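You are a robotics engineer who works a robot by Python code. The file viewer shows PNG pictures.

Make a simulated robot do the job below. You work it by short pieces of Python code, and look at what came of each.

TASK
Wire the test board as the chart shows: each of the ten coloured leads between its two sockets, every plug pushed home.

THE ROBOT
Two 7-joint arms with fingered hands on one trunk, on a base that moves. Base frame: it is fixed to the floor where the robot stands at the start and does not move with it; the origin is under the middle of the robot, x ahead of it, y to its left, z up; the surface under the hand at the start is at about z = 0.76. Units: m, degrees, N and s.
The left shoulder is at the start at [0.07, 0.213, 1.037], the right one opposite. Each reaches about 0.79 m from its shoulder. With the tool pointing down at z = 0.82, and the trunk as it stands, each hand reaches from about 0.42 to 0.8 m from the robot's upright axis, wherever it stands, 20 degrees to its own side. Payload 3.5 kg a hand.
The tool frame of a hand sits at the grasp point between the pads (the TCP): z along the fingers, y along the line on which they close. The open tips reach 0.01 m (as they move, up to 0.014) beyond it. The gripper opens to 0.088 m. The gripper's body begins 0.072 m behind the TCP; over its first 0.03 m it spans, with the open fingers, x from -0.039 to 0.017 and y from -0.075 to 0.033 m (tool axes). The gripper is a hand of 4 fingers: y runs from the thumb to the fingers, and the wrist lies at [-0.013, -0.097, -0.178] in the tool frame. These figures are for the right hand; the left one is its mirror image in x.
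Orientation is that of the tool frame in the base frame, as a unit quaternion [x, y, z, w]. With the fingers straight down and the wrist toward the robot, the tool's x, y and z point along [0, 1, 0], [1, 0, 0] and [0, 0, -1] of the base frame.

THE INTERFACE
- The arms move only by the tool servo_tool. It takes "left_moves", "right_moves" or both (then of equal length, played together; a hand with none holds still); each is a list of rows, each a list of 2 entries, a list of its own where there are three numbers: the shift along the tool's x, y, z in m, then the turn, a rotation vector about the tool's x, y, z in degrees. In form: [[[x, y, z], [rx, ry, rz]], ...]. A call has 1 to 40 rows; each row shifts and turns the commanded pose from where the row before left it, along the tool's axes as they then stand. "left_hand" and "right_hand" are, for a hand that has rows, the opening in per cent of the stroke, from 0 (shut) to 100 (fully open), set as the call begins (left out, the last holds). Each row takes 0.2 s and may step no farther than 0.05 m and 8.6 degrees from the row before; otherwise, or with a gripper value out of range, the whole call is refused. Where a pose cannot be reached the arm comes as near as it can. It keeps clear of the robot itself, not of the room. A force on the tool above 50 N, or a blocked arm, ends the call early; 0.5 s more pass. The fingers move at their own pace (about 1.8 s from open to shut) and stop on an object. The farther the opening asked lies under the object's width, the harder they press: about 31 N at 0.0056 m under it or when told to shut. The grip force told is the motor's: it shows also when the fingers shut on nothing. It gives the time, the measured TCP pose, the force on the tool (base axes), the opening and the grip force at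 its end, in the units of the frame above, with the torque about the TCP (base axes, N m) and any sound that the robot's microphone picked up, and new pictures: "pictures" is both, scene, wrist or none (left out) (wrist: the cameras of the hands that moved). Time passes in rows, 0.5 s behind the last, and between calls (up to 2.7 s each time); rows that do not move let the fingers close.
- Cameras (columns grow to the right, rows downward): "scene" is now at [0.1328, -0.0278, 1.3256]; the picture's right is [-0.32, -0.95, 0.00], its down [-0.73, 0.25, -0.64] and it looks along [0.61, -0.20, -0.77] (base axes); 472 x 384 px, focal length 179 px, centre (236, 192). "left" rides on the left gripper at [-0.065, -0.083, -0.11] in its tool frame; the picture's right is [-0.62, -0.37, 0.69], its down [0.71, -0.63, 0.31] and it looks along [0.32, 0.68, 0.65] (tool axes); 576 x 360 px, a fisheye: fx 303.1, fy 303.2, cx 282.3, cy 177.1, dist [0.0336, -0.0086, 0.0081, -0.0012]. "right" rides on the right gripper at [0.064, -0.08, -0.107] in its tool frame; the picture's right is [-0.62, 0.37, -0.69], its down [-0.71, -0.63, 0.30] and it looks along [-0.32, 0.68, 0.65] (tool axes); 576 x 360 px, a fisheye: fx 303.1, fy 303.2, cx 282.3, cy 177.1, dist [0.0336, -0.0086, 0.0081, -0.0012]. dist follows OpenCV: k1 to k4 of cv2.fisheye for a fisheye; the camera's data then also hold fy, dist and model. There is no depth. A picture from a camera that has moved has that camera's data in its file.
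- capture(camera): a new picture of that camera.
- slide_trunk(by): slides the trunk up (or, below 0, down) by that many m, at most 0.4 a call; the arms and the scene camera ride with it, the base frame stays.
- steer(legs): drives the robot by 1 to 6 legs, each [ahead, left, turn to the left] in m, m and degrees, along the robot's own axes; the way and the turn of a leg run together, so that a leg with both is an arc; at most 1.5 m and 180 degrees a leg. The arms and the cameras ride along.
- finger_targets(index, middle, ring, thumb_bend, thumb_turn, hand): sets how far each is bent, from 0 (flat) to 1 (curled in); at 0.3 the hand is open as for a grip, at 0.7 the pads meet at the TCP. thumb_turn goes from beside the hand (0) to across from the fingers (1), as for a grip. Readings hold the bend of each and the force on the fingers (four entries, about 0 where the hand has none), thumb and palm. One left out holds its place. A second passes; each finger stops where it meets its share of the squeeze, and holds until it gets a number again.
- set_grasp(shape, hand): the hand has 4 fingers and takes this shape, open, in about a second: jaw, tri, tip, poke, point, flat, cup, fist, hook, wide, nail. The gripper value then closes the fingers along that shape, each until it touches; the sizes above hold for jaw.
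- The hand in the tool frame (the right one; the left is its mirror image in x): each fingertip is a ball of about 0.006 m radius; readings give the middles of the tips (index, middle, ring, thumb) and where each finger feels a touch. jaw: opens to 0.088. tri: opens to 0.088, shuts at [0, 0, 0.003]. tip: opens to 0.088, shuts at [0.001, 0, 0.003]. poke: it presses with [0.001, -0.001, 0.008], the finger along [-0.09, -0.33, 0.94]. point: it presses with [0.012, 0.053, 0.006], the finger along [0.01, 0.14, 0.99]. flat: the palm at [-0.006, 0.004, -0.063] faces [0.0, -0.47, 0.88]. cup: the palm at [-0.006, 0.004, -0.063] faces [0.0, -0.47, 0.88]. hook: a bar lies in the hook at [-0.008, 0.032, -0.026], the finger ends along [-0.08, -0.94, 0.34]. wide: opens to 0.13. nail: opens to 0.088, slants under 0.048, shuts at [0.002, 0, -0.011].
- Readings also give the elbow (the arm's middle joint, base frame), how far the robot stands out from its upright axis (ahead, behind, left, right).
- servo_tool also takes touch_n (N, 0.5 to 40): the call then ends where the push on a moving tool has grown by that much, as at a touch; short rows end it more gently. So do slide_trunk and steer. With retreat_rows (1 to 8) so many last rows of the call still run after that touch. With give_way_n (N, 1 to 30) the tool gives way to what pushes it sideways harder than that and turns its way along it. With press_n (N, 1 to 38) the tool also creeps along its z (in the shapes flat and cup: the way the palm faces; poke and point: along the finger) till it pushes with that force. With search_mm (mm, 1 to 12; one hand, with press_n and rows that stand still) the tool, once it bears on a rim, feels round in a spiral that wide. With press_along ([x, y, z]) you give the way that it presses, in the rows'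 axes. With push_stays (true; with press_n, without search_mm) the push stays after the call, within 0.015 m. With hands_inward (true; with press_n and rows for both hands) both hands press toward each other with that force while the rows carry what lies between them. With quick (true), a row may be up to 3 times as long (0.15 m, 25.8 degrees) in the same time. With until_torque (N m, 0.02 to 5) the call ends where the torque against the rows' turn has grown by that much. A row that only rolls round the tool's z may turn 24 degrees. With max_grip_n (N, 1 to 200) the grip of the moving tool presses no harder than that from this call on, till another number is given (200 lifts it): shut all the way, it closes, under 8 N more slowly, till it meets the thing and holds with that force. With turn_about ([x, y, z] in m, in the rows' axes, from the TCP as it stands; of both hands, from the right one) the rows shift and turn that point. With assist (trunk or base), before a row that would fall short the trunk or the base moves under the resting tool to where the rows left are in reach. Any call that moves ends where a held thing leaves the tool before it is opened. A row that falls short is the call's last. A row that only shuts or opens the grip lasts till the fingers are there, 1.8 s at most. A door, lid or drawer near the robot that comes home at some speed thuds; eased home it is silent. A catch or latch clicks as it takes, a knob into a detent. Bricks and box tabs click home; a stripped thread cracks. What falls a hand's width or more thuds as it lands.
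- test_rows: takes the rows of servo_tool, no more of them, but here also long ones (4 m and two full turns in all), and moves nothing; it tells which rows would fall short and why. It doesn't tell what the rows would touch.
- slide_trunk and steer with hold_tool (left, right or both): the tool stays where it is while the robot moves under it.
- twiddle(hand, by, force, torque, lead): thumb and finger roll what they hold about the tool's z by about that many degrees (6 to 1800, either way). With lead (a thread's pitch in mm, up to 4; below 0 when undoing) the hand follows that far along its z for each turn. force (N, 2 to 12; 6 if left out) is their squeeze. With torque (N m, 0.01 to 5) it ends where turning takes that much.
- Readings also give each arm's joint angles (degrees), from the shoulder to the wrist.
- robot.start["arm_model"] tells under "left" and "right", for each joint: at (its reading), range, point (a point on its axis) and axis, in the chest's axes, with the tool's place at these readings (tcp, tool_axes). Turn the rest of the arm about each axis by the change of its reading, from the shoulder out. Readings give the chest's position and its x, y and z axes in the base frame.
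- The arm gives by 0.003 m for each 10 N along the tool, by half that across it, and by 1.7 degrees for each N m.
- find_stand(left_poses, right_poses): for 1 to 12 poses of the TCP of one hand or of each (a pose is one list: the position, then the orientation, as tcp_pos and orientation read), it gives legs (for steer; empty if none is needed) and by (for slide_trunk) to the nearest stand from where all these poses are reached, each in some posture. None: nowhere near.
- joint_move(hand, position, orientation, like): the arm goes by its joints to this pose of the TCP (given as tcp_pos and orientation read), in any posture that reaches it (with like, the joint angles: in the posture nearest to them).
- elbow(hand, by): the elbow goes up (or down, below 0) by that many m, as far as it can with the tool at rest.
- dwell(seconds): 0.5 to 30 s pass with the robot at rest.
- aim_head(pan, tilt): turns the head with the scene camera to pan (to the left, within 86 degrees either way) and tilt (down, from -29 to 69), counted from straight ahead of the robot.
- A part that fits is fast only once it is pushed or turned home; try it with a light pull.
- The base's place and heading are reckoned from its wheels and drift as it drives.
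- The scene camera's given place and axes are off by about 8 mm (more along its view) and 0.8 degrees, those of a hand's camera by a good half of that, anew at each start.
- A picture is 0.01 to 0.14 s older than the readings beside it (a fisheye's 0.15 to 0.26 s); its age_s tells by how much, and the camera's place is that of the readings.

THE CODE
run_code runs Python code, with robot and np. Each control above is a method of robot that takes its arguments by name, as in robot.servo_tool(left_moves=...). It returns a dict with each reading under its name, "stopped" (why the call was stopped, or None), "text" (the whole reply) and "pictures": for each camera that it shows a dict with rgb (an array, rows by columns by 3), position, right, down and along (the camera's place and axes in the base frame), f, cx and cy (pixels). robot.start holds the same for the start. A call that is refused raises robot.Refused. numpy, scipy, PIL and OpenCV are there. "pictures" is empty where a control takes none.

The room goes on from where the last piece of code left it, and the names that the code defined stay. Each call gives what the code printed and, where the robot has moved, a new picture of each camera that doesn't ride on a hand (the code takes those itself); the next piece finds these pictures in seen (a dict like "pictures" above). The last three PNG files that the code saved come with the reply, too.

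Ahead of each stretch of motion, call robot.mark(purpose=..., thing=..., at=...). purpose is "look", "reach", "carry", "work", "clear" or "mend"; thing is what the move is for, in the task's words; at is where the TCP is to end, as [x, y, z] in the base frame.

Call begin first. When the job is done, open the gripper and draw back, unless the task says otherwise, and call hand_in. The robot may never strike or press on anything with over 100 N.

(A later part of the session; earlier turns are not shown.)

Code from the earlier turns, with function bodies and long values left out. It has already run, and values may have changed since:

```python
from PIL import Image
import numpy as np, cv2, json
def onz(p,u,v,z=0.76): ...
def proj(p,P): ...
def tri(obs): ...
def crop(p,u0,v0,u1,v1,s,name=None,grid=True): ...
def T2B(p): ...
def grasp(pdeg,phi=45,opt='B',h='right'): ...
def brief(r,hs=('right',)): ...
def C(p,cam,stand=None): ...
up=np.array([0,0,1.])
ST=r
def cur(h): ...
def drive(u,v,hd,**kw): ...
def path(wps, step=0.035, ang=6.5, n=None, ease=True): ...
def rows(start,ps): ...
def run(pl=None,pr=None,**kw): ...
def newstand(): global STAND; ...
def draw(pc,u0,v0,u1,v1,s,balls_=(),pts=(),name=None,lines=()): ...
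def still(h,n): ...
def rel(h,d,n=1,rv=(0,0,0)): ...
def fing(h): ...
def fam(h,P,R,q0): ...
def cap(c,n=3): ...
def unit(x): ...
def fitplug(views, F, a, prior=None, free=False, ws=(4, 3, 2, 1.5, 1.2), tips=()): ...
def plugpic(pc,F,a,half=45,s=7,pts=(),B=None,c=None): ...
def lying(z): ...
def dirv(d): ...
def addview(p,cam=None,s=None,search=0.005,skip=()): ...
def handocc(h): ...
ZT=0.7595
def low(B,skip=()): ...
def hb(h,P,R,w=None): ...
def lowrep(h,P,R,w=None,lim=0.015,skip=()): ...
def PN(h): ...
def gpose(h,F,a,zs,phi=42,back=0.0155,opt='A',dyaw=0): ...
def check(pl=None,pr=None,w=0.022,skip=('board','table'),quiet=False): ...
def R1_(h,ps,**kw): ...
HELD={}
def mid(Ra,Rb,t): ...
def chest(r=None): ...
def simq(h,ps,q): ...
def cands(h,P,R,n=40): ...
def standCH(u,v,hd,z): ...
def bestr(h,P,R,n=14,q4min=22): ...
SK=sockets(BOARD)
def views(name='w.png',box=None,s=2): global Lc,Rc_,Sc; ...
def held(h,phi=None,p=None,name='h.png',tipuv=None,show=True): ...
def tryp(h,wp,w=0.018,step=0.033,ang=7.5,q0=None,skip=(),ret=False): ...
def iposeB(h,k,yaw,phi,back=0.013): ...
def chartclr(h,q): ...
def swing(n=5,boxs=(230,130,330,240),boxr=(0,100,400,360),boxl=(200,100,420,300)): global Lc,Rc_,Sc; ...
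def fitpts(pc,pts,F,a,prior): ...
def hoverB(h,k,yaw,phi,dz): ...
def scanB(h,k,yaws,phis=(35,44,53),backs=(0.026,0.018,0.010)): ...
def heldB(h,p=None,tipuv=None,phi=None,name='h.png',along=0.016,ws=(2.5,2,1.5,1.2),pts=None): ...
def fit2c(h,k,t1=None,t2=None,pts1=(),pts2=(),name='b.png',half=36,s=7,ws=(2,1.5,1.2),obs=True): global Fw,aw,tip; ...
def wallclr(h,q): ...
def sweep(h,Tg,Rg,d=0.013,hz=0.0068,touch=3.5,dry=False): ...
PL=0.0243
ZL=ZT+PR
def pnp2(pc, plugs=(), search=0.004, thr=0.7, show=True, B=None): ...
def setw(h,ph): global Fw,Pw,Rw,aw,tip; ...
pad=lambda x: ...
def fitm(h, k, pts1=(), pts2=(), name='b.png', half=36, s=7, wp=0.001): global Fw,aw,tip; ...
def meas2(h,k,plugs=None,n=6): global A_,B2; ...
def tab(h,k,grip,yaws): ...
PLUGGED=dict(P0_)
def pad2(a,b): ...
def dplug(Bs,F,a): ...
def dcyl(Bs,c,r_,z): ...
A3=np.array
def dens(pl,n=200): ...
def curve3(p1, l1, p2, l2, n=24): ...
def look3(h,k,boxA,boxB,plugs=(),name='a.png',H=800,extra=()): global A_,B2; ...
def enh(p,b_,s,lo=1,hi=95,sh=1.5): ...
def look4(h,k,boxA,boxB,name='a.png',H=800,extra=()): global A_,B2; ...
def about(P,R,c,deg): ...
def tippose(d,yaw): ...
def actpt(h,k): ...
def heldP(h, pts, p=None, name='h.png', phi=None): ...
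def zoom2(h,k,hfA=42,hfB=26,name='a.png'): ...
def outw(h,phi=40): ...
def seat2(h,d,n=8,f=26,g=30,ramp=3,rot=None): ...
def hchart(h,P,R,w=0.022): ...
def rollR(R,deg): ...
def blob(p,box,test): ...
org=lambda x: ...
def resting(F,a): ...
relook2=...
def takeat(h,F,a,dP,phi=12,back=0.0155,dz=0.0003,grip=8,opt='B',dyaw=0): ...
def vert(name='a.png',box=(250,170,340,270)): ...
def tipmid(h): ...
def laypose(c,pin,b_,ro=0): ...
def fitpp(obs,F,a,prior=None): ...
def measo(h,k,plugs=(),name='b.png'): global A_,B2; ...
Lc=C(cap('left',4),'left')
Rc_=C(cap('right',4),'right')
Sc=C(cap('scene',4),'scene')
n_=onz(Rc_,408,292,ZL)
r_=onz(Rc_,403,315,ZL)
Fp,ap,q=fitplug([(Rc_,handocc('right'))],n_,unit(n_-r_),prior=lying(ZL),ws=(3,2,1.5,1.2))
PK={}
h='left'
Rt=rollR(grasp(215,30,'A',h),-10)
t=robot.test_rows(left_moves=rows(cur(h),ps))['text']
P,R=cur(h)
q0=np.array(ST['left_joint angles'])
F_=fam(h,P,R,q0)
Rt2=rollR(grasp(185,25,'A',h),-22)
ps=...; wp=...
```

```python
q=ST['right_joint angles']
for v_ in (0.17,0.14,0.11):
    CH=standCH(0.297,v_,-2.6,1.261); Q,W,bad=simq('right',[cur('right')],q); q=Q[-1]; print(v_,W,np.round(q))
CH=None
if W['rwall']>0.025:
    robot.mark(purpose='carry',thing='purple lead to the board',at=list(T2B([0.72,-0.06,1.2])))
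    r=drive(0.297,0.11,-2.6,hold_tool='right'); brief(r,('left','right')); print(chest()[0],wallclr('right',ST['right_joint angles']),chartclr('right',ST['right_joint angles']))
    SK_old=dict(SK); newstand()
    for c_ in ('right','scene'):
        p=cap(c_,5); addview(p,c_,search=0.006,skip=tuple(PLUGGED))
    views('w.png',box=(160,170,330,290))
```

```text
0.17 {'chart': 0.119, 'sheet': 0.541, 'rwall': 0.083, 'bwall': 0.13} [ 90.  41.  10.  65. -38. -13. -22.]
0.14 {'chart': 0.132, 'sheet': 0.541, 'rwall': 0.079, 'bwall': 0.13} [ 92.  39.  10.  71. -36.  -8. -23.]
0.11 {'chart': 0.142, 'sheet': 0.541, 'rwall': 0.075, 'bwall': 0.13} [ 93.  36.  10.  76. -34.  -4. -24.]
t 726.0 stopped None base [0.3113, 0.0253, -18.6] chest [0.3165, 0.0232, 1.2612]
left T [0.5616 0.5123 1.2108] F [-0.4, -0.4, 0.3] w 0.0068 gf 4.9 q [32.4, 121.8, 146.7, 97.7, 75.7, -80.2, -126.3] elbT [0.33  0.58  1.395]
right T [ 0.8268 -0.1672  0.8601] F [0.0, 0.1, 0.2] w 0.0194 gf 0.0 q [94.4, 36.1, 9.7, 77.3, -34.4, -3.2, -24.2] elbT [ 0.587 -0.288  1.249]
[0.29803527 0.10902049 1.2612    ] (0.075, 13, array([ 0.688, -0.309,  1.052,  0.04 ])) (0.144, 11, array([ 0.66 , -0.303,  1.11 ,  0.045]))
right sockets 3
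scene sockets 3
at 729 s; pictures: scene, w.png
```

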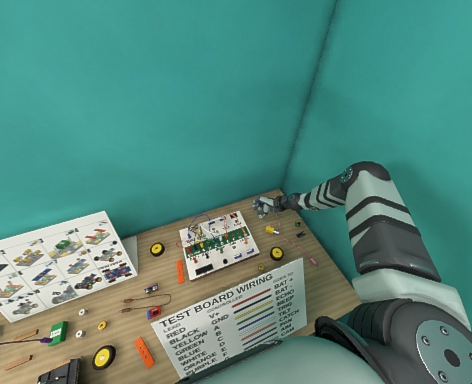

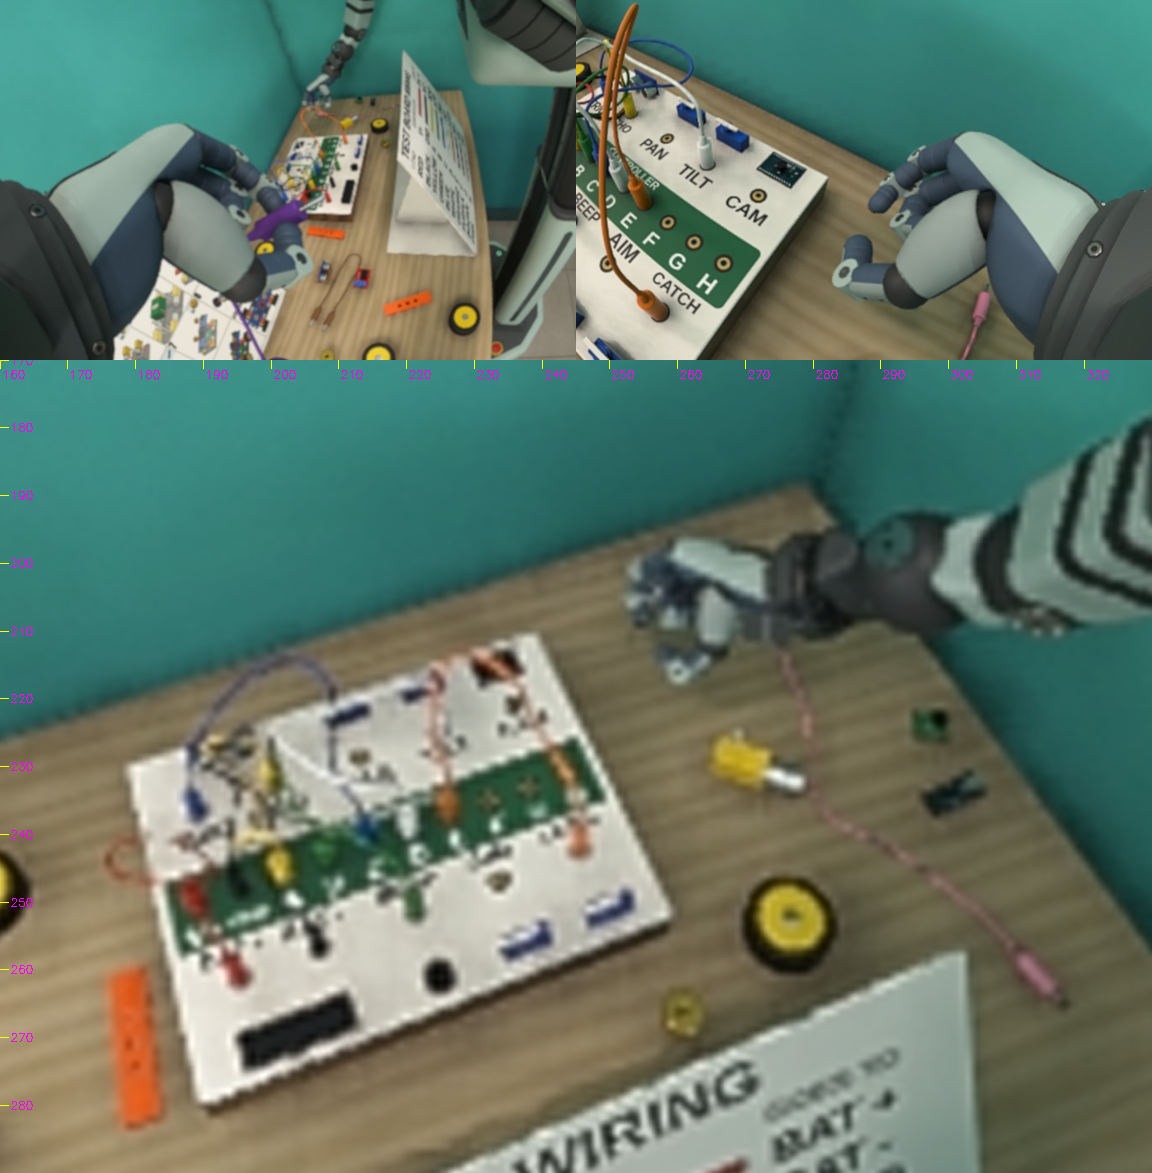

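```python
pc=pnp2(Rc_,('TILT','E','CATCH'))
Xo,D=curve3(Sc,[(226,233),(224,222),(224,215),(229,213),(234,217),(239,224),(244,231),(245.5,239)],pc,[(62,183),(48,160),(38,120),(40,70),(50,30),(58,6),(48,10),(35,50),(27,120),(26,200),(32,255),(50,283),(68,295)],n=14); print(np.round(Xo,3),np.round(D*1e3,1))
Image.fromarray(np.hstack([draw(Lc,270,90,390,210,6,lines=[Xo])[:719],draw(pc,0,0,200,240,3,lines=[Xo])[:719]])).save('a.png')
```

```text
pnp2 ['F', 'G', 'H', 'PAN', 'CAM'] [-1.9 -1.8  0.1] [ 0.11 -0.29 -0.19]
[[ 0.789 -0.011  0.835]
 [ 0.79  -0.009  0.866]
 [ 0.798 -0.009  0.891]
 [ 0.806 -0.013  0.917]
 [ 0.814 -0.016  0.937]
 [ 0.811 -0.031  0.948]
 [ 0.796 -0.044  0.95 ]
 [ 0.785 -0.052  0.939]
 [ 0.776 -0.057  0.926]
 [ 0.766 -0.063  0.913]
 [ 0.757 -0.069  0.902]
 [ 0.746 -0.075  0.888]
 [ 0.738 -0.078  0.866]
 [ 0.737 -0.08   0.827]] [0.9 0.9 1.2 0.8 1.6 1.2 0.6 1.  1.1 0.3 1.  0.9 0.8 1.9]
at 729 s; pictures: a.png
```

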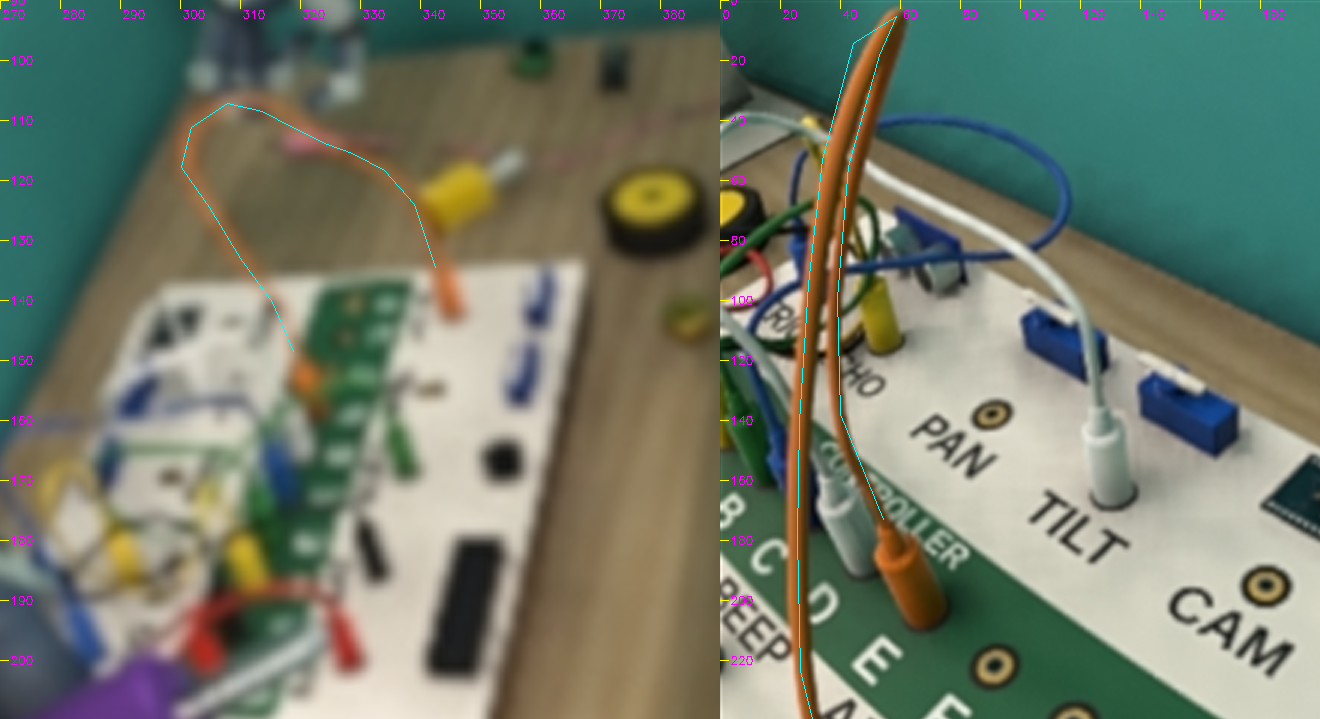

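```python
def insposeG(h,k,yaw,tilt,opt,back=0.014):
    # fingers heading to yaw, tilted `tilt` from the vertical; opt = the grip
    R=grasp(yaw,tilt,'A' if opt=='B' else 'B',h); return SK[k]+back*up-R@PN(h),R
def scanI(h,k,opt,yaws,tilts=(30,40),extra={}):
    old=dict(PLUGGED); PLUGGED.update(extra)
    for yaw in yaws:
        s='%s %s %s %4d'%(k,h[0],opt,yaw)
        for ti in tilts:
            P,R=insposeG(h,k,yaw,ti,opt); lo=low(hb(h,P,R,0.016),('board','table')); m=min(lo,key=lambda x:lo[x][0]); s+=' | t%d %s %.3f/%d'%(ti,m,*lo[m])
            if lo[m][0]>0.0: s+=' arm %.3f'%bestr(h,P,R,n=6,q4min=20)[0]
        print(s)
    PLUGGED.clear(); PLUGGED.update(old)
scanI('left','F','A',range(-75,31,15)); scanI('left','PAN','A',range(-90,31,15)); scanI('right','PAN','B',range(30,76,15),(25,32,40))
```

```text
F l A  -75 | t30 E 0.012/22 arm -1.000 | t40 ECHO -0.001/12
F l A  -60 | t30 E 0.007/22 arm -1.000 | t40 A 0.004/12 arm -1.000
F l A  -45 | t30 E 0.000/20 arm -1.000 | t40 E -0.001/20
F l A  -30 | t30 E -0.005/19 | t40 E -0.007/19
F l A  -15 | t30 E -0.009/19 | t40 E -0.009/19
F l A    0 | t30 E -0.012/17 | t40 E -0.012/17
F l A   15 | t30 E -0.006/17 | t40 E -0.006/17
F l A   30 | t30 E 0.001/17 arm -0.035 | t40 E 0.001/17 arm -0.028
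PAN l A  -90 | t30 sPAN -0.009/17 | t40 sPAN -0.009/17
PAN l A  -75 | t30 sPAN -0.007/17 | t40 sPAN -0.007/17
PAN l A  -60 | t30 sPAN -0.004/17 | t40 sPAN -0.004/17
PAN l A  -45 | t30 sPAN 0.002/17 arm -1.000 | t40 sPAN 0.003/17 arm -1.000
PAN l A  -30 | t30 sPAN 0.010/17 arm -1.000 | t40 V+ -0.001/12
PAN l A  -15 | t30 ECHO 0.016/19 arm 0.114 | t40 BAT+ 0.011/12 arm 0.098
PAN l A    0 | t30 TILT 0.016/28 arm 0.123 | t40 BAT- 0.009/12 arm 0.113
PAN l A   15 | t30 TILT 0.011/29 arm 0.123 | t40 BAT- 0.006/12 arm 0.111
PAN l A   30 | t30 TILT 0.009/29 arm 0.118 | t40 TILT 0.007/29 arm 0.100
PAN r B   30 | t25 TILT 0.011/38 arm 0.098 | t32 D 0.009/5 arm 0.094 | t40 D 0.000/5 arm 0.084
PAN r B   45 | t25 sPAN 0.008/26 arm 0.103 | t32 TILT 0.008/44 arm 0.086 | t40 E 0.004/5 arm 0.079
PAN r B   60 | t25 sPAN 0.003/26 arm 0.099 | t32 TILT -0.001/11 | t40 TILT -0.002/11
PAN r B   75 | t25 sPAN -0.000/26 | t32 TILT -0.003/11 | t40 TILT -0.008/11
at 729 s; pictures: none, as the robot has not moved
```

```python
h='left'; held(h,phi=20,name='h.png',tipuv=None)
P,R=cur(h); Rt2=rollR(grasp(188,28,'A',h),-24); tg=A3([0.755,-0.10,1.27])
Pp_,Rp_=insposeG(h,'PAN',-5,42,'A',0.04)
for nm,wp in (('direct',[(P,R),(A3([0.60,0.33,1.23]),mid(R,Rt2,0.6)),(A3([0.66,0.13,1.27]),Rt2),(tg,Rt2)]),
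              ('roll',[(P,R),(A3([0.61,0.44,1.20]),rollR(R,-25)),(A3([0.63,0.31,1.23]),rollR(Rt2,-10)),(A3([0.66,0.13,1.27]),Rt2),(tg,Rt2)])):
    ps=tryp(h,wp,step=0.026); print(nm,robot.test_rows(left_moves=rows(cur(h),ps))['text'][:200].split('\n')[0])
    ps2=ps+[(A3([0.755,-0.10,1.12]),Rt2),(A3([0.78,0.05,1.05]),mid(Rt2,Rp_,0.6)),(Pp_+0.1*up,Rp_),(Pp_,Rp_)]; print('   ',robot.test_rows(left_moves=rows(cur(h),ps2))['text'][:300].split('\n')[0])
```

```text
phi 21.9 skew -1.8 off 1.4 along 15.2 [(13, 13)]
27 rows {} {} end [ 99.   4. 113.  65.  54. -26. -75.] lim [71. 26.  1. 18. 13. 36. 53.] dq 9 
direct every row is in reach
    every row is in reach
27 rows {} {} end [109.   8.  89.  72.  27. -36. -55.] lim [59. 29.  4. 20.  6. 40. 52.] dq 28 
roll every row is in reach
    every row is in reach
at 729 s; pictures: scene, h.png
```

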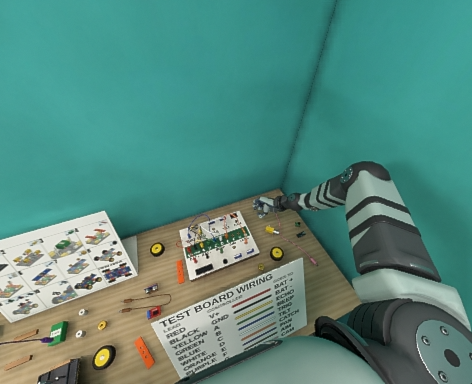

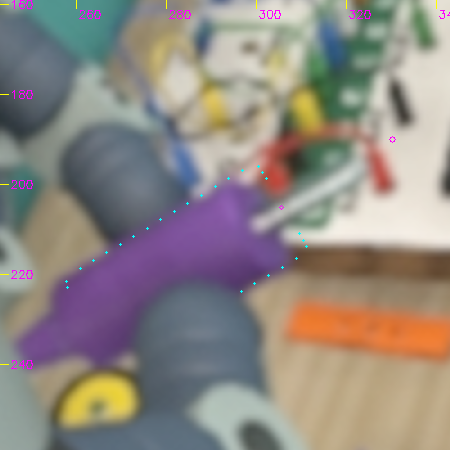

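```python
wp=[(P,R),(A3([0.60,0.33,1.23]),mid(R,Rt2,0.6)),(A3([0.66,0.13,1.275]),Rt2),(A3([0.725,-0.04,1.28]),Rt2),(tg+A3([0,0,0.0]),Rt2)]
ps=path(wp,step=0.024); ps=ps[:-1]+path([ps[-2],ps[-1]],n=2,ease=False)+[ps[-1]]*2; check(ps,None,w=0.008)
t=robot.test_rows(left_moves=rows(cur(h),ps))['text']; print(t[:30])
if t.startswith('every'):
    r=R1_(h,ps); fing(h); swing(boxs=(170,130,330,290),boxr=(0,0,260,360),boxl=(100,0,576,360))
```

```text
left 32 rows; near: {} end q [ 99.   4. 112.  65.  54. -27. -74.] 
arm gap 0.187
every row is in reach
left fin
t 736.4 stopped None base [0.3113, 0.0254, -18.6] chest [0.3164, 0.0198, 1.2569]
left T [ 0.7569 -0.0993  1.2733] F [0.7, -0.7, 0.7] w 0.0067 gf 5.0 q [104.7, 7.3, 101.1, 70.1, 41.4, -31.8, -64.0] elbT [0.658 0.315 1.335]
  err left [1.9 0.7 3.3] [ 0.2 -0.3  0.2]
left ff [4.1, 0.0, 0.0, 0.0, 4.2, 0.1] tips [-0.003, 0.0074, -0.0116] [-0.0026, -0.0132, -0.0115] ['left_touch: [[-0.0019, 0.0021, -0.0117], -, -, [-0.0032, -0.0087, -0.011]]']
at 738 s; pictures: scene, a.png
```

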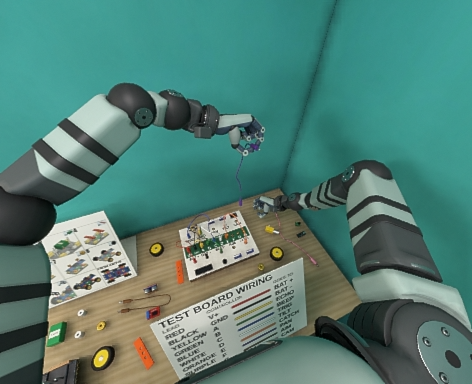

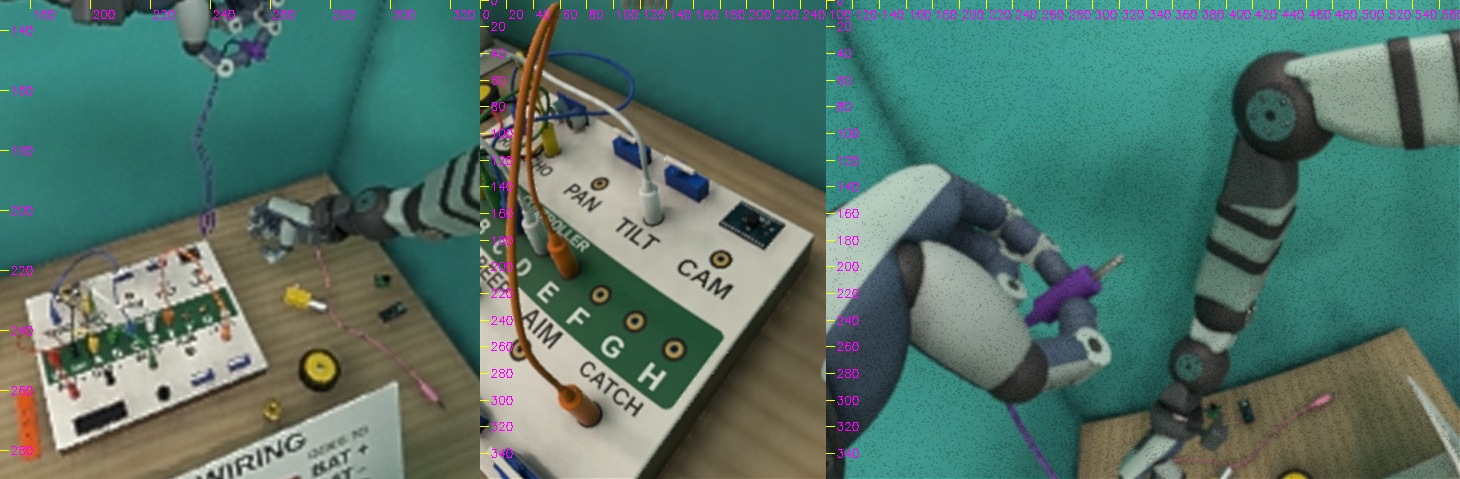

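```python
Xh=onz(Sc,239,204,0.985); print(Xh)
P,R=cur(h); d=A3([0.818,-0.098,0])-Xh; d[2]=0; print(d)
ps=path([(P,R),(P+d-0.06*up,R),(P+d-0.135*up,R)],step=0.016); ps+=[ps[-1]]*2; check(ps,None,w=0.008)
t=robot.test_rows(left_moves=rows(cur(h),ps))['text']; print(t[:30])
if t.startswith('every') and np.linalg.norm(d)<0.04:
    r=R1_(h,ps); swing(boxs=(200,170,290,260),boxr=(0,60,260,360),boxl=(100,0,576,360))
```

```text
[ 0.81009814 -0.07947343  0.985     ]
[ 0.00790186 -0.01852657  0.        ]
left 12 rows; near: {} end q [ 91.   5.  94.  70.  33. -26. -73.] 
arm gap 0.148
every row is in reach
left fin
t 741.7 stopped None base [0.3113, 0.0254, -18.6] chest [0.3161, 0.0197, 1.2596]
left T [ 0.7633 -0.1207  1.1367] F [-0.2, -0.2, 0.3] w 0.0061 gf 4.2 q [90.2, 5.3, 94.3, 70.5, 33.2, -24.8, -73.5] elbT [0.67  0.305 1.266]
  err left [-1.5 -2.8 -1.6] [-0. -0. -0.]
at 742 s; pictures: scene, a.png
```

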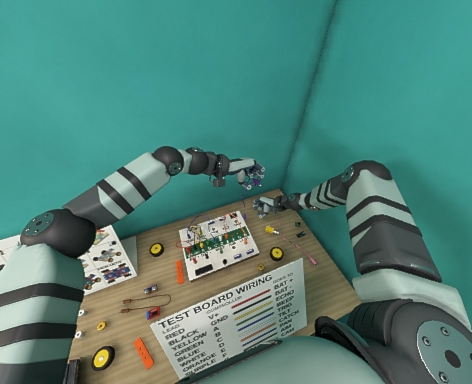

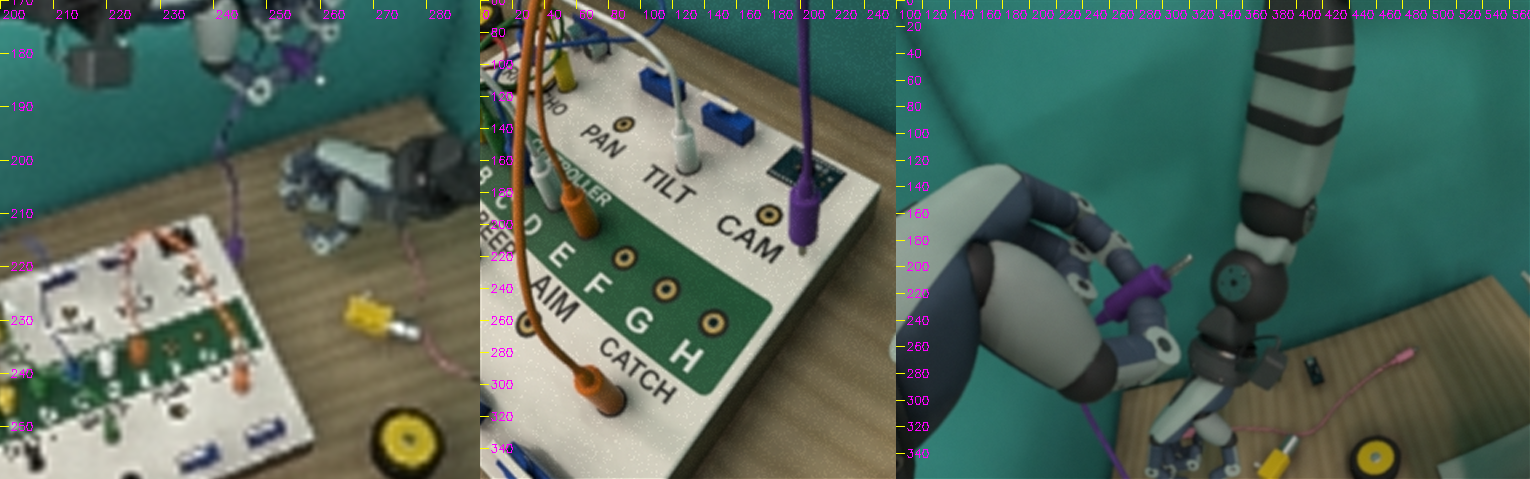

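```python
h='right'; pc=pnp2(C(cap(h,5),h),('TILT','E','CATCH')); Sc=C(cap('scene',4),'scene')
X,e=tri([(Sc,244,216.5),(pc,202,197)]); print(X,e)
F,a=X-0.012*up,A3([0,0,-1.])
F,a,q=fitplug([(pc,None)],F,a,prior=lambda F,a:list((proj(Sc,F-0.012*a)-A3([244,216.5]))/0.6)+[a[0]/0.1,a[1]/0.1],ws=(4,3,2,1.5,1.2)); print(np.round(F,4),np.round(a,3),q); pcP2=pc
Image.fromarray(np.hstack([plugpic(pc,F,a,40,7,pts=[F-PL*a,F-(PL+.0085)*a])[:559],draw(Sc,224,196,264,236,14,pts=[F,F-PL*a])[:559]])).save('a.png')
```

```text
pnp2 ['F', 'G', 'H', 'PAN', 'CAM'] [-3.5 -1.9  1.1] [ 0.12 -0.22 -0.21]
[ 0.82962222 -0.11374375  0.84706195] [array([0. , 0.1]), array([ 0.6, -0.8])]
[ 0.8354 -0.1101  0.8257] [-0.106 -0.075 -0.992] [(32, 32)]
at 742 s; pictures: a.png
```

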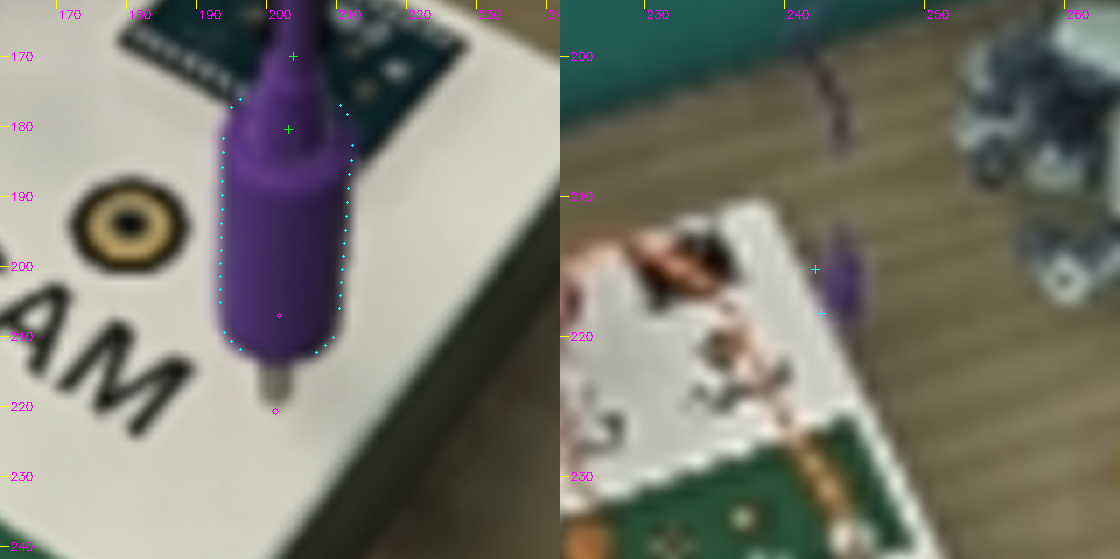

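```python
Fm=(F+X-0.012*up)/2; YAW=102; Rg=grasp(YAW,42,'A',h); Tg=Fm+0.016*up-Rg@PN(h)
P,R=cur(h); ps=path([(P,R),(Tg-0.026*dirv(YAW),Rg)],step=0.008,ang=3.5); check(None,ps,w=0.022)
robot.mark(purpose='reach',thing='hanging purple plug',at=list(T2B(Tg)))
r=R1_(h,ps+[ps[-1]],right_hand=27)
F2,a2,dP,pc=relook2(h,Fm,A3([0,0,-1.]),[],('TILT','E','CATCH'),prior=lambda F,a:[a[0]/0.1,a[1]/0.1])
Image.fromarray(np.hstack([enh(pc,(200,170,300,270),7)[:699],enh(pcP2,(152,147,252,247),7)[:699]])).save('b.png')
```

```text
right 8 rows; near: {} end q [ 77.  32.  21.  53. -43. -21. -17.] 
arm gap 0.147
t 745.0 stopped None base [0.3113, 0.0254, -18.6] chest [0.3163, 0.0199, 1.2596]
right T [ 0.8382 -0.1287  0.8367] F [-0.3, 0.7, 0.6] w 0.0228 gf 0.0 q [78.1, 32.2, 20.2, 54.5, -43.4, -20.2, -17.8] elbT [ 0.591 -0.266  1.179]
  err right [-0.5  2.8 -0.2] [0.2 0.2 0.2]
pnp2 ['F', 'G', 'H', 'PAN', 'CAM'] [-1.  -1.9  1.3] [ 0.09 -0.14 -0.2 ]
[ 0.8336 -0.1117  0.8276] yaw -140.3 az -0.99 [(30, 30)] pose diff [0.8 2.4 0.6]
at 745 s; pictures: scene, a.png, b.png
```

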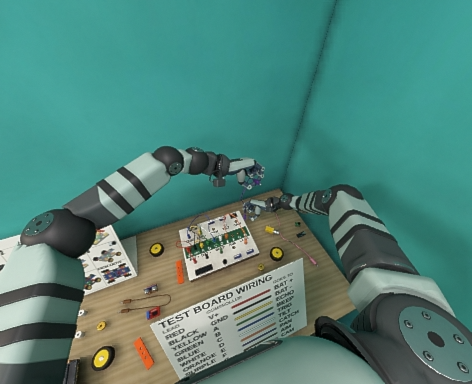

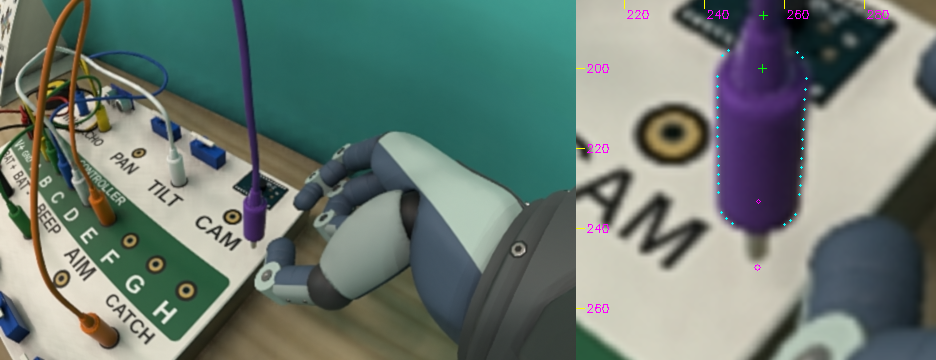

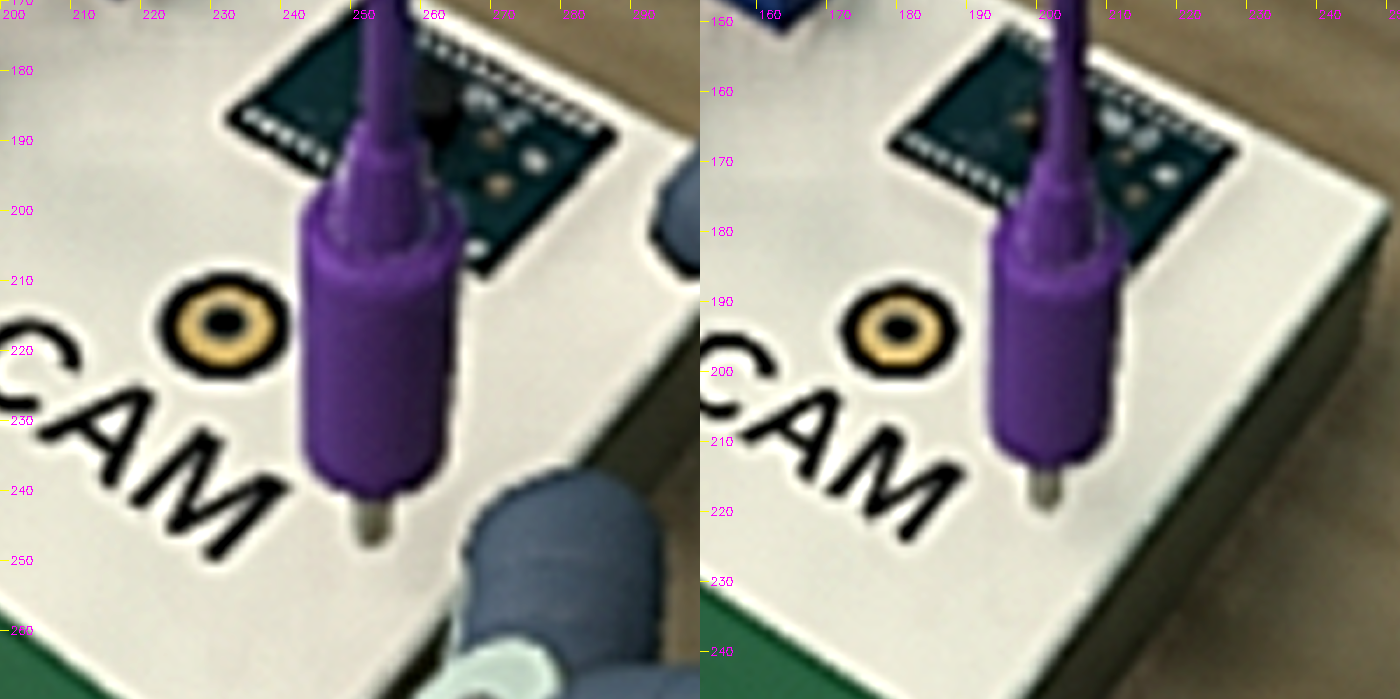

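```python
F2=F2+A3([-0.0005,-0.0002,0.0007]); Tg=F2-0.0155*a2-0.0014*dirv(YAW)-Rg@(PN(h)+A3([0,0.001,0]))-dP
P,R=cur(h); r=R1_(h,path([(P,R),(Tg,Rg)],step=0.006)+[(Tg,Rg)])
F3,a3,dP3,pc=relook2(h,F2,a2,[],('TILT','E','CATCH'),prior=lambda F,a:[(a[0]-a2[0])/0.05,(a[1]-a2[1])/0.05]+list((F-F2)/0.003))
def pinchoff(h,F,a,dP):
    P,R=cur(h); t=np.array(ST[h+'_fingertips']); m=P+dP+R@((t[0]+t[3])/2); s=(m-F)@a; o=F+s*a-m; f=unit(R[:,2]-(R[:,2]@a)*a); return 'along %.1f outward %.1f toward index %.1f'%(-s*1e3,o@f*1e3,o@R[:,1]*1e3)
print(pinchoff(h,F3,a3,dP3))
```

```text
t 746.6 stopped None base [0.3113, 0.0254, -18.6] chest [0.3163, 0.0199, 1.2596]
right T [ 0.8336 -0.1098  0.8328] F [0.1, 0.3, -0.4] w 0.0228 gf 0.1 q [79.7, 30.9, 18.9, 59.8, -42.3, -15.2, -19.7] elbT [ 0.596 -0.263  1.188]
  err right [-0.8 -1.5 -0.7] [ 0.1 -0.3 -0.4]
pnp2 ['F', 'G', 'H', 'PAN', 'CAM'] [-2.5 -2.2  0.8] [ 0.08 -0.16 -0.22]
[ 0.833  -0.1126  0.8289] yaw -154.9 az -0.99 [(21, 21)] pose diff [0.5 4.1 0.6]
along 14.0 outward -0.4 toward index -0.8
at 747 s; pictures: scene, a.png
```

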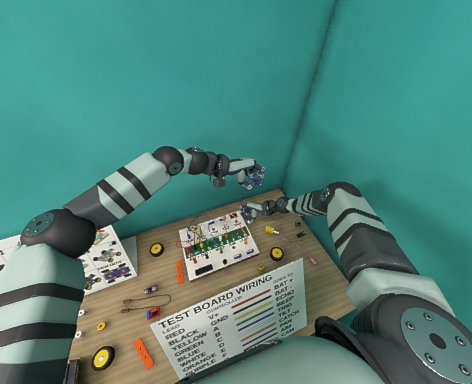

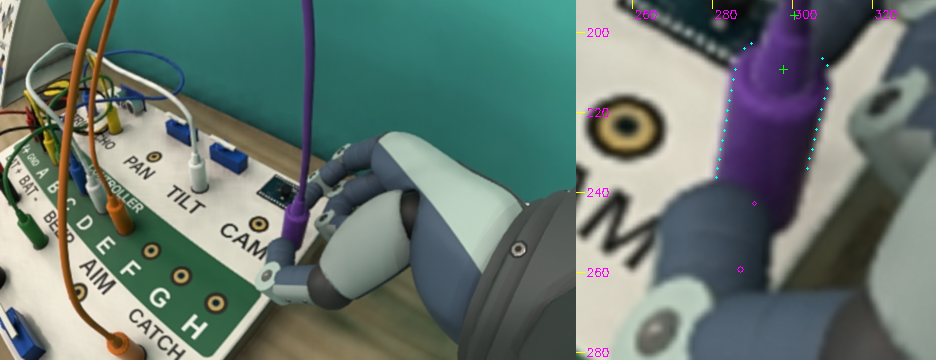

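```python
r=R1_(h,rel(h,-0.0022*dirv(YAW)+0.0014*up,1)*2)
F3,a3,dP3,pc=relook2(h,F3,a3,[],('TILT','E','CATCH'),prior=lambda F,a:[(a[0]-a2[0])/0.05,(a[1]-a2[1])/0.05]+list((F-F2)/0.003)); print(pinchoff(h,F3,a3,dP3))
o_=float(pinchoff(h,F3,a3,dP3).split()[3])
if 0.7<o_<2.6:
    r=R1_(h,still(h,5),right_hand=0,max_grip_n=9); fing(h); print(outw(h)); heldB(h,phi=55)
```

```text
t 747.3 stopped None base [0.3113, 0.0254, -18.6] chest [0.3163, 0.0198, 1.2596]
right T [ 0.8339 -0.1108  0.8337] F [-0.6, -0.8, -0.7] w 0.0228 gf 0.0 q [79.9, 31.1, 18.8, 59.7, -42.3, -15.4, -19.6] elbT [ 0.599 -0.264  1.185]
  err right [-0.2  1.2 -0.5] [0. 0. 0.]
pnp2 ['F', 'G', 'H', 'PAN', 'CAM'] [-2.  -1.3  1.2] [ 0.08 -0.17 -0.27]
[ 0.8327 -0.1127  0.8292] yaw -152.9 az -0.99 [(21, 21)] pose diff [0.1 3.8 0.4]
along 14.5 outward 0.8 toward index -0.8
t 749.3 stopped None base [0.3113, 0.0254, -18.6] chest [0.3163, 0.0199, 1.2596]
right T [ 0.834  -0.1106  0.8338] F [-0.5, -0.5, 0.6] w 0.0066 gf 9.6 q [79.9, 31.0, 18.8, 59.7, -42.3, -15.4, -19.6] elbT [ 0.599 -0.264  1.185]
  err right [0.2 0.2 0.1] [0. 0. 0.]
right ff [6.9, 0.1, 0.0, 0.0, 7.1, 0.0] tips [0.0028, 0.0071, -0.01] [0.0019, -0.0132, -0.0117] ['right_touch: [[0.0017, 0.0038, -0.0085], -, -, [0.0007, -0.0077, -0.0102]]']
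[ 0.2 -1.9]
phiB 47.0 skew -1.8 off -0.3 along 16.0 [(11, 11)]
at 749 s; pictures: scene, a.png, h.png
```

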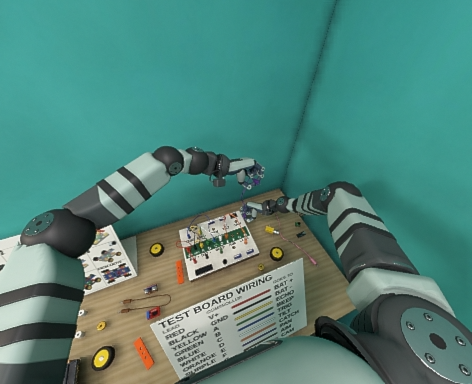

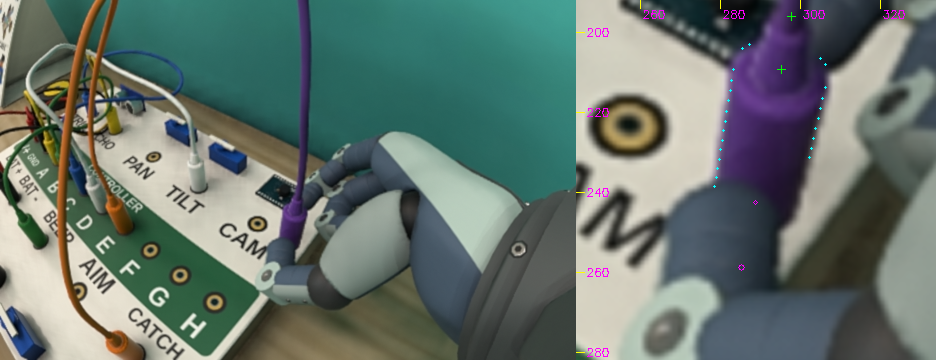

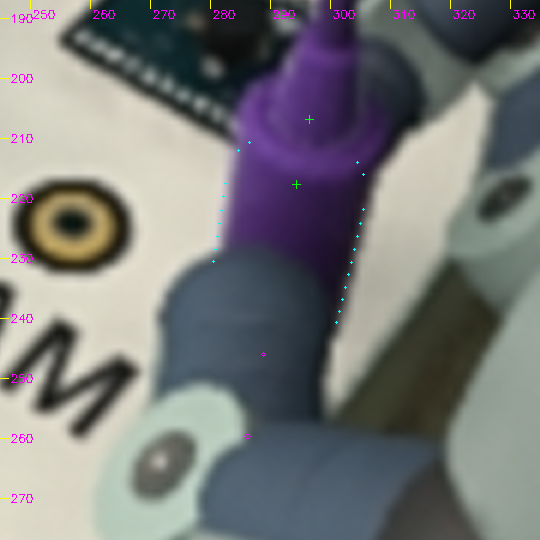

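```python
r=R1_(h,still(h,1)+rel(h,-0.0016*dirv(YAW)+0.0048*up,2)+rel(h,-0.0016*dirv(YAW)+0.0048*up,1),right_hand=20)
F3,a3,dP3,pc=relook2(h,F3,a3,[],('TILT','E','CATCH'),prior=lambda F,a:[(a[0]-a2[0])/0.05,(a[1]-a2[1])/0.05]+list((F-F2)/0.003)); print(pinchoff(h,F3,a3,dP3))
o_=float(pinchoff(h,F3,a3,dP3).split()[3])
if 1.2<o_<3.2:
    r=R1_(h,still(h,5),right_hand=0,max_grip_n=9); fing(h); print(outw(h)); heldB(h,phi=50)
```

```text
t 751.2 stopped None base [0.3113, 0.0254, -18.6] chest [0.3163, 0.0199, 1.2596]
right T [ 0.8351 -0.1115  0.84  ] F [-0.2, 0.6, 0.2] w 0.0178 gf 0.0 q [81.1, 31.4, 18.3, 61.0, -42.2, -15.3, -19.7] elbT [ 0.598 -0.263  1.192]
  err right [0.7 0.7 1.4] [-0.  -0.1  0.1]
pnp2 ['F', 'G', 'H', 'PAN', 'CAM'] [-3.6 -0.2  2. ] [ 0.01 -0.17 -0.27]
[ 0.8341 -0.113   0.8279] yaw -147.2 az -0.99 [(18, 18)] pose diff [-0.9  4.3 -1.9]
along 19.7 outward 2.1 toward index 2.1
t 753.0 stopped None base [0.3113, 0.0254, -18.6] chest [0.3163, 0.0199, 1.2596]
right T [ 0.8348 -0.1115  0.8397] F [-0.3, 0.7, -0.2] w 0.0084 gf 8.8 q [81.1, 31.4, 18.3, 61.0, -42.2, -15.3, -19.7] elbT [ 0.598 -0.263  1.192]
  err right [-0.3  0.  -0.3] [ 0.1  0.2 -0.2]
right ff [6.8, 0.0, 0.0, 0.1, 6.8, 0.0] tips [0.0027, 0.0076, -0.0114] [0.0022, -0.011, -0.0117] ['right_touch: [[0.002, 0.0042, -0.0082], -, -, [0.0014, -0.0067, -0.0092]]']
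[ 1.4 -2.6]
phiB 45.5 skew 0.5 off 0.6 along 18.2 [(7, 6)]
at 753 s; pictures: scene, a.png, h.png
```

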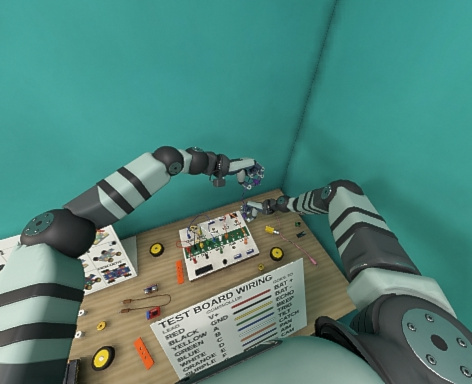

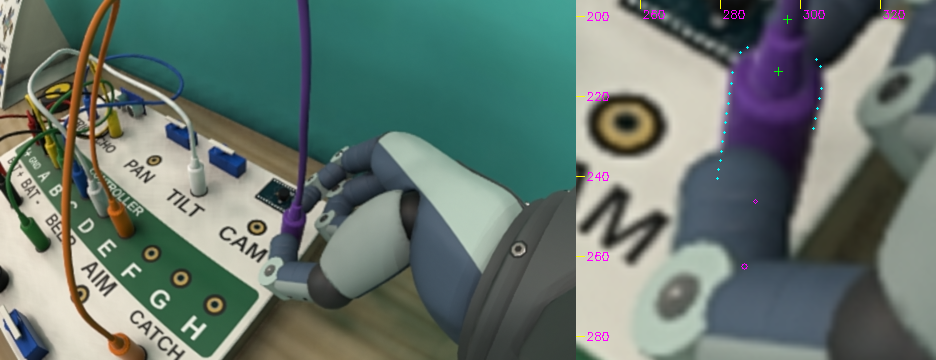

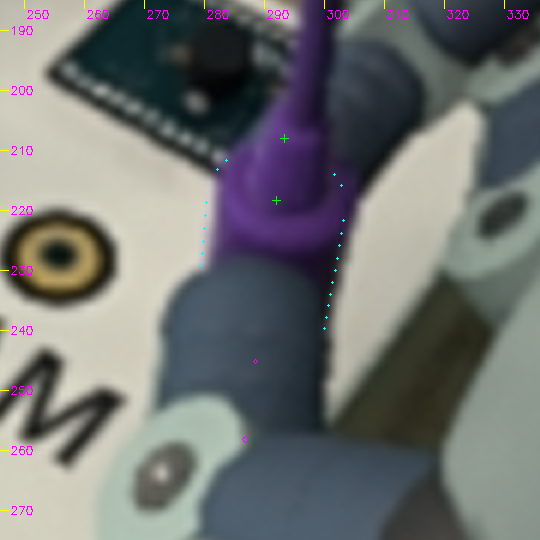

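```python
k='F'; PLG=('E','TILT','CATCH','D'); measo(h,k,PLG)
fitm(h,k,[(-PL,(293.4,217)),(-PL-0.0085,(295.6,204.8))],[],wp=0.0008)
for yaw in (95,102,110,118):
    Pj,Rj=iposeB(h,k,yaw,50,0.013); Ph,Rh=hoverB(h,k,yaw,46,0.008); print(yaw,lowrep(h,Pj,Rj,0.008,lim=0.025),lowrep(h,Pj,Rj,0.02,lim=0.025),lowrep(h,Ph,Rh,0.008,lim=0.025))
```

```text
pnp2 ['F', 'G', 'H', 'PAN', 'CAM'] [-2.8 -1.2  1. ] [ 0.07 -0.17 -0.35]
pose diff [-0.4  3.8 -0.3]
tip rel socket mm [ 44.3 -77.   19.9] axis [ 0.025 -0.04  -0.999]
tip [ 42.1 -77.6  20.8] axis [-0.046 -0.048 -0.998] res [ 0.1 -0.1 -0.1  0.1] phi 45.9 skew -3.5 along 17.4 pinch off [-0.1  0.1 -0. ]
95 {'board': (0.006, 44), 'E': (0.018, 24), 'CATCH': (0.018, 2)} {'board': (0.006, 44), 'TILT': (0.024, 28), 'E': (0.02, 24), 'CATCH': (0.017, 22)} {'E': (0.021, 24)}
102 {'board': (0.006, 44), 'E': (0.017, 24), 'CATCH': (0.022, 22)} {'board': (0.006, 44), 'TILT': (0.021, 28), 'E': (0.018, 24), 'CATCH': (0.019, 20)} {'E': (0.02, 24)}
110 {'board': (0.006, 44), 'TILT': (0.024, 29), 'E': (0.015, 24)} {'board': (0.006, 44), 'TILT': (0.018, 29), 'E': (0.016, 24), 'CATCH': (0.02, 20)} {'E': (0.019, 24)}
118 {'board': (0.006, 44), 'TILT': (0.022, 29), 'E': (0.014, 24)} {'board': (0.006, 44), 'TILT': (0.016, 29), 'E': (0.014, 24), 'CATCH': (0.021, 19)} {'E': (0.017, 24)}
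at 753 s; pictures: b.png
```

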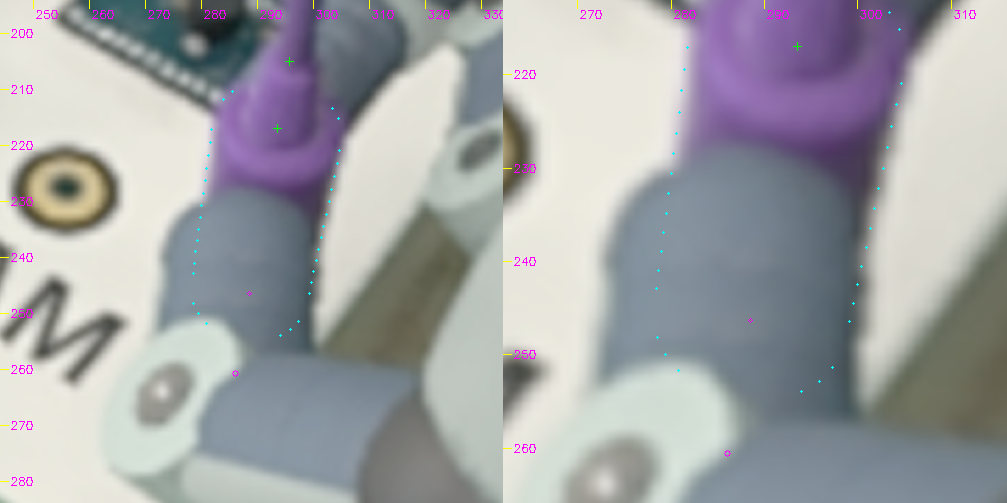

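```python
F_,a_,c_=HELD[h]; rear=F_-PL*a_; a_n=unit(a_+A3([0,0.03,0])); cc=F_-0.0174*a_; HELD[h]=(cc+0.0174*a_n,a_n,c_)
YAW=105; P,R=cur(h); Ph,Rh=hoverB(h,k,YAW,45,0.008); Ph=Ph-A3([-0.0005,0.003,0])
pr=path([(P,R),(Ph+0.010*up-0.022*dirv(YAW),Rh),(Ph,Rh)],step=0.009)
Pl,Rl=cur('left'); pl=path([(Pl,Rl),(A3([0.775,-0.06,1.085]),Rl)],n=len(pr)); check(pl,pr,w=0.008)
t=robot.test_rows(left_moves=rows(cur('left'),pl),right_moves=rows(cur('right'),pr))['text']; print(t[:30])
if t.startswith('every'):
    robot.mark(purpose='carry',thing='purple plug to socket F',at=list(T2B(Ph)))
    r=run(pl+[pl[-1]],pr+[pr[-1]]); fing(h); measo(h,k,PLG); views('w.png',box=(170,170,290,280))
```

```text
left 12 rows; near: {} end q [ 85.  15.  92.  75.  31. -27. -80.] 
right 12 rows; near: {} end q [ 81.  26.  18.  72. -42.  -7. -24.] 
arm gap 0.127
every row is in reach
left fin
t 756.1 stopped None base [0.3113, 0.0254, -18.6] chest [0.3167, 0.0214, 1.2581]
left T [ 0.7736 -0.06    1.0845] F [0.2, 0.1, 0.9] w 0.0058 gf 5.1 q [84.4, 14.9, 92.9, 76.2, 32.2, -26.1, -79.9] elbT [0.665 0.352 1.23 ]
right T [ 0.793  -0.0341  0.8259] F [-0.4, -0.3, -0.1] w 0.0084 gf 9.4 q [81.9, 26.5, 17.5, 72.7, -41.9, -6.8, -24.3] elbT [ 0.609 -0.244  1.19 ]
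  err left [-1.4  0.  -0.5] [-0.  0.  0.]
  err right [ 1.   0.3 -1. ] [-0.2  0.1  0.2]
right ff [6.8, 0.0, 0.0, 0.0, 6.8, 0.1] tips [0.0035, 0.0083, -0.0111] [0.0022, -0.011, -0.0117] ['right_touch: [[0.0013, 0.0039, -0.0083], -, -, [0.0011, -0.0067, -0.0097]]']
pnp2 ['H', 'AIM', 'PAN'] [-2.3 -1.8  1.4] [ 0.1  -0.25 -0.17]
pose diff [0.5 3.1 0. ]
tip rel socket mm [2.  0.2 7. ] axis [-0.037  0.003 -0.999]
at 756 s; pictures: scene, b.png, w.png
```

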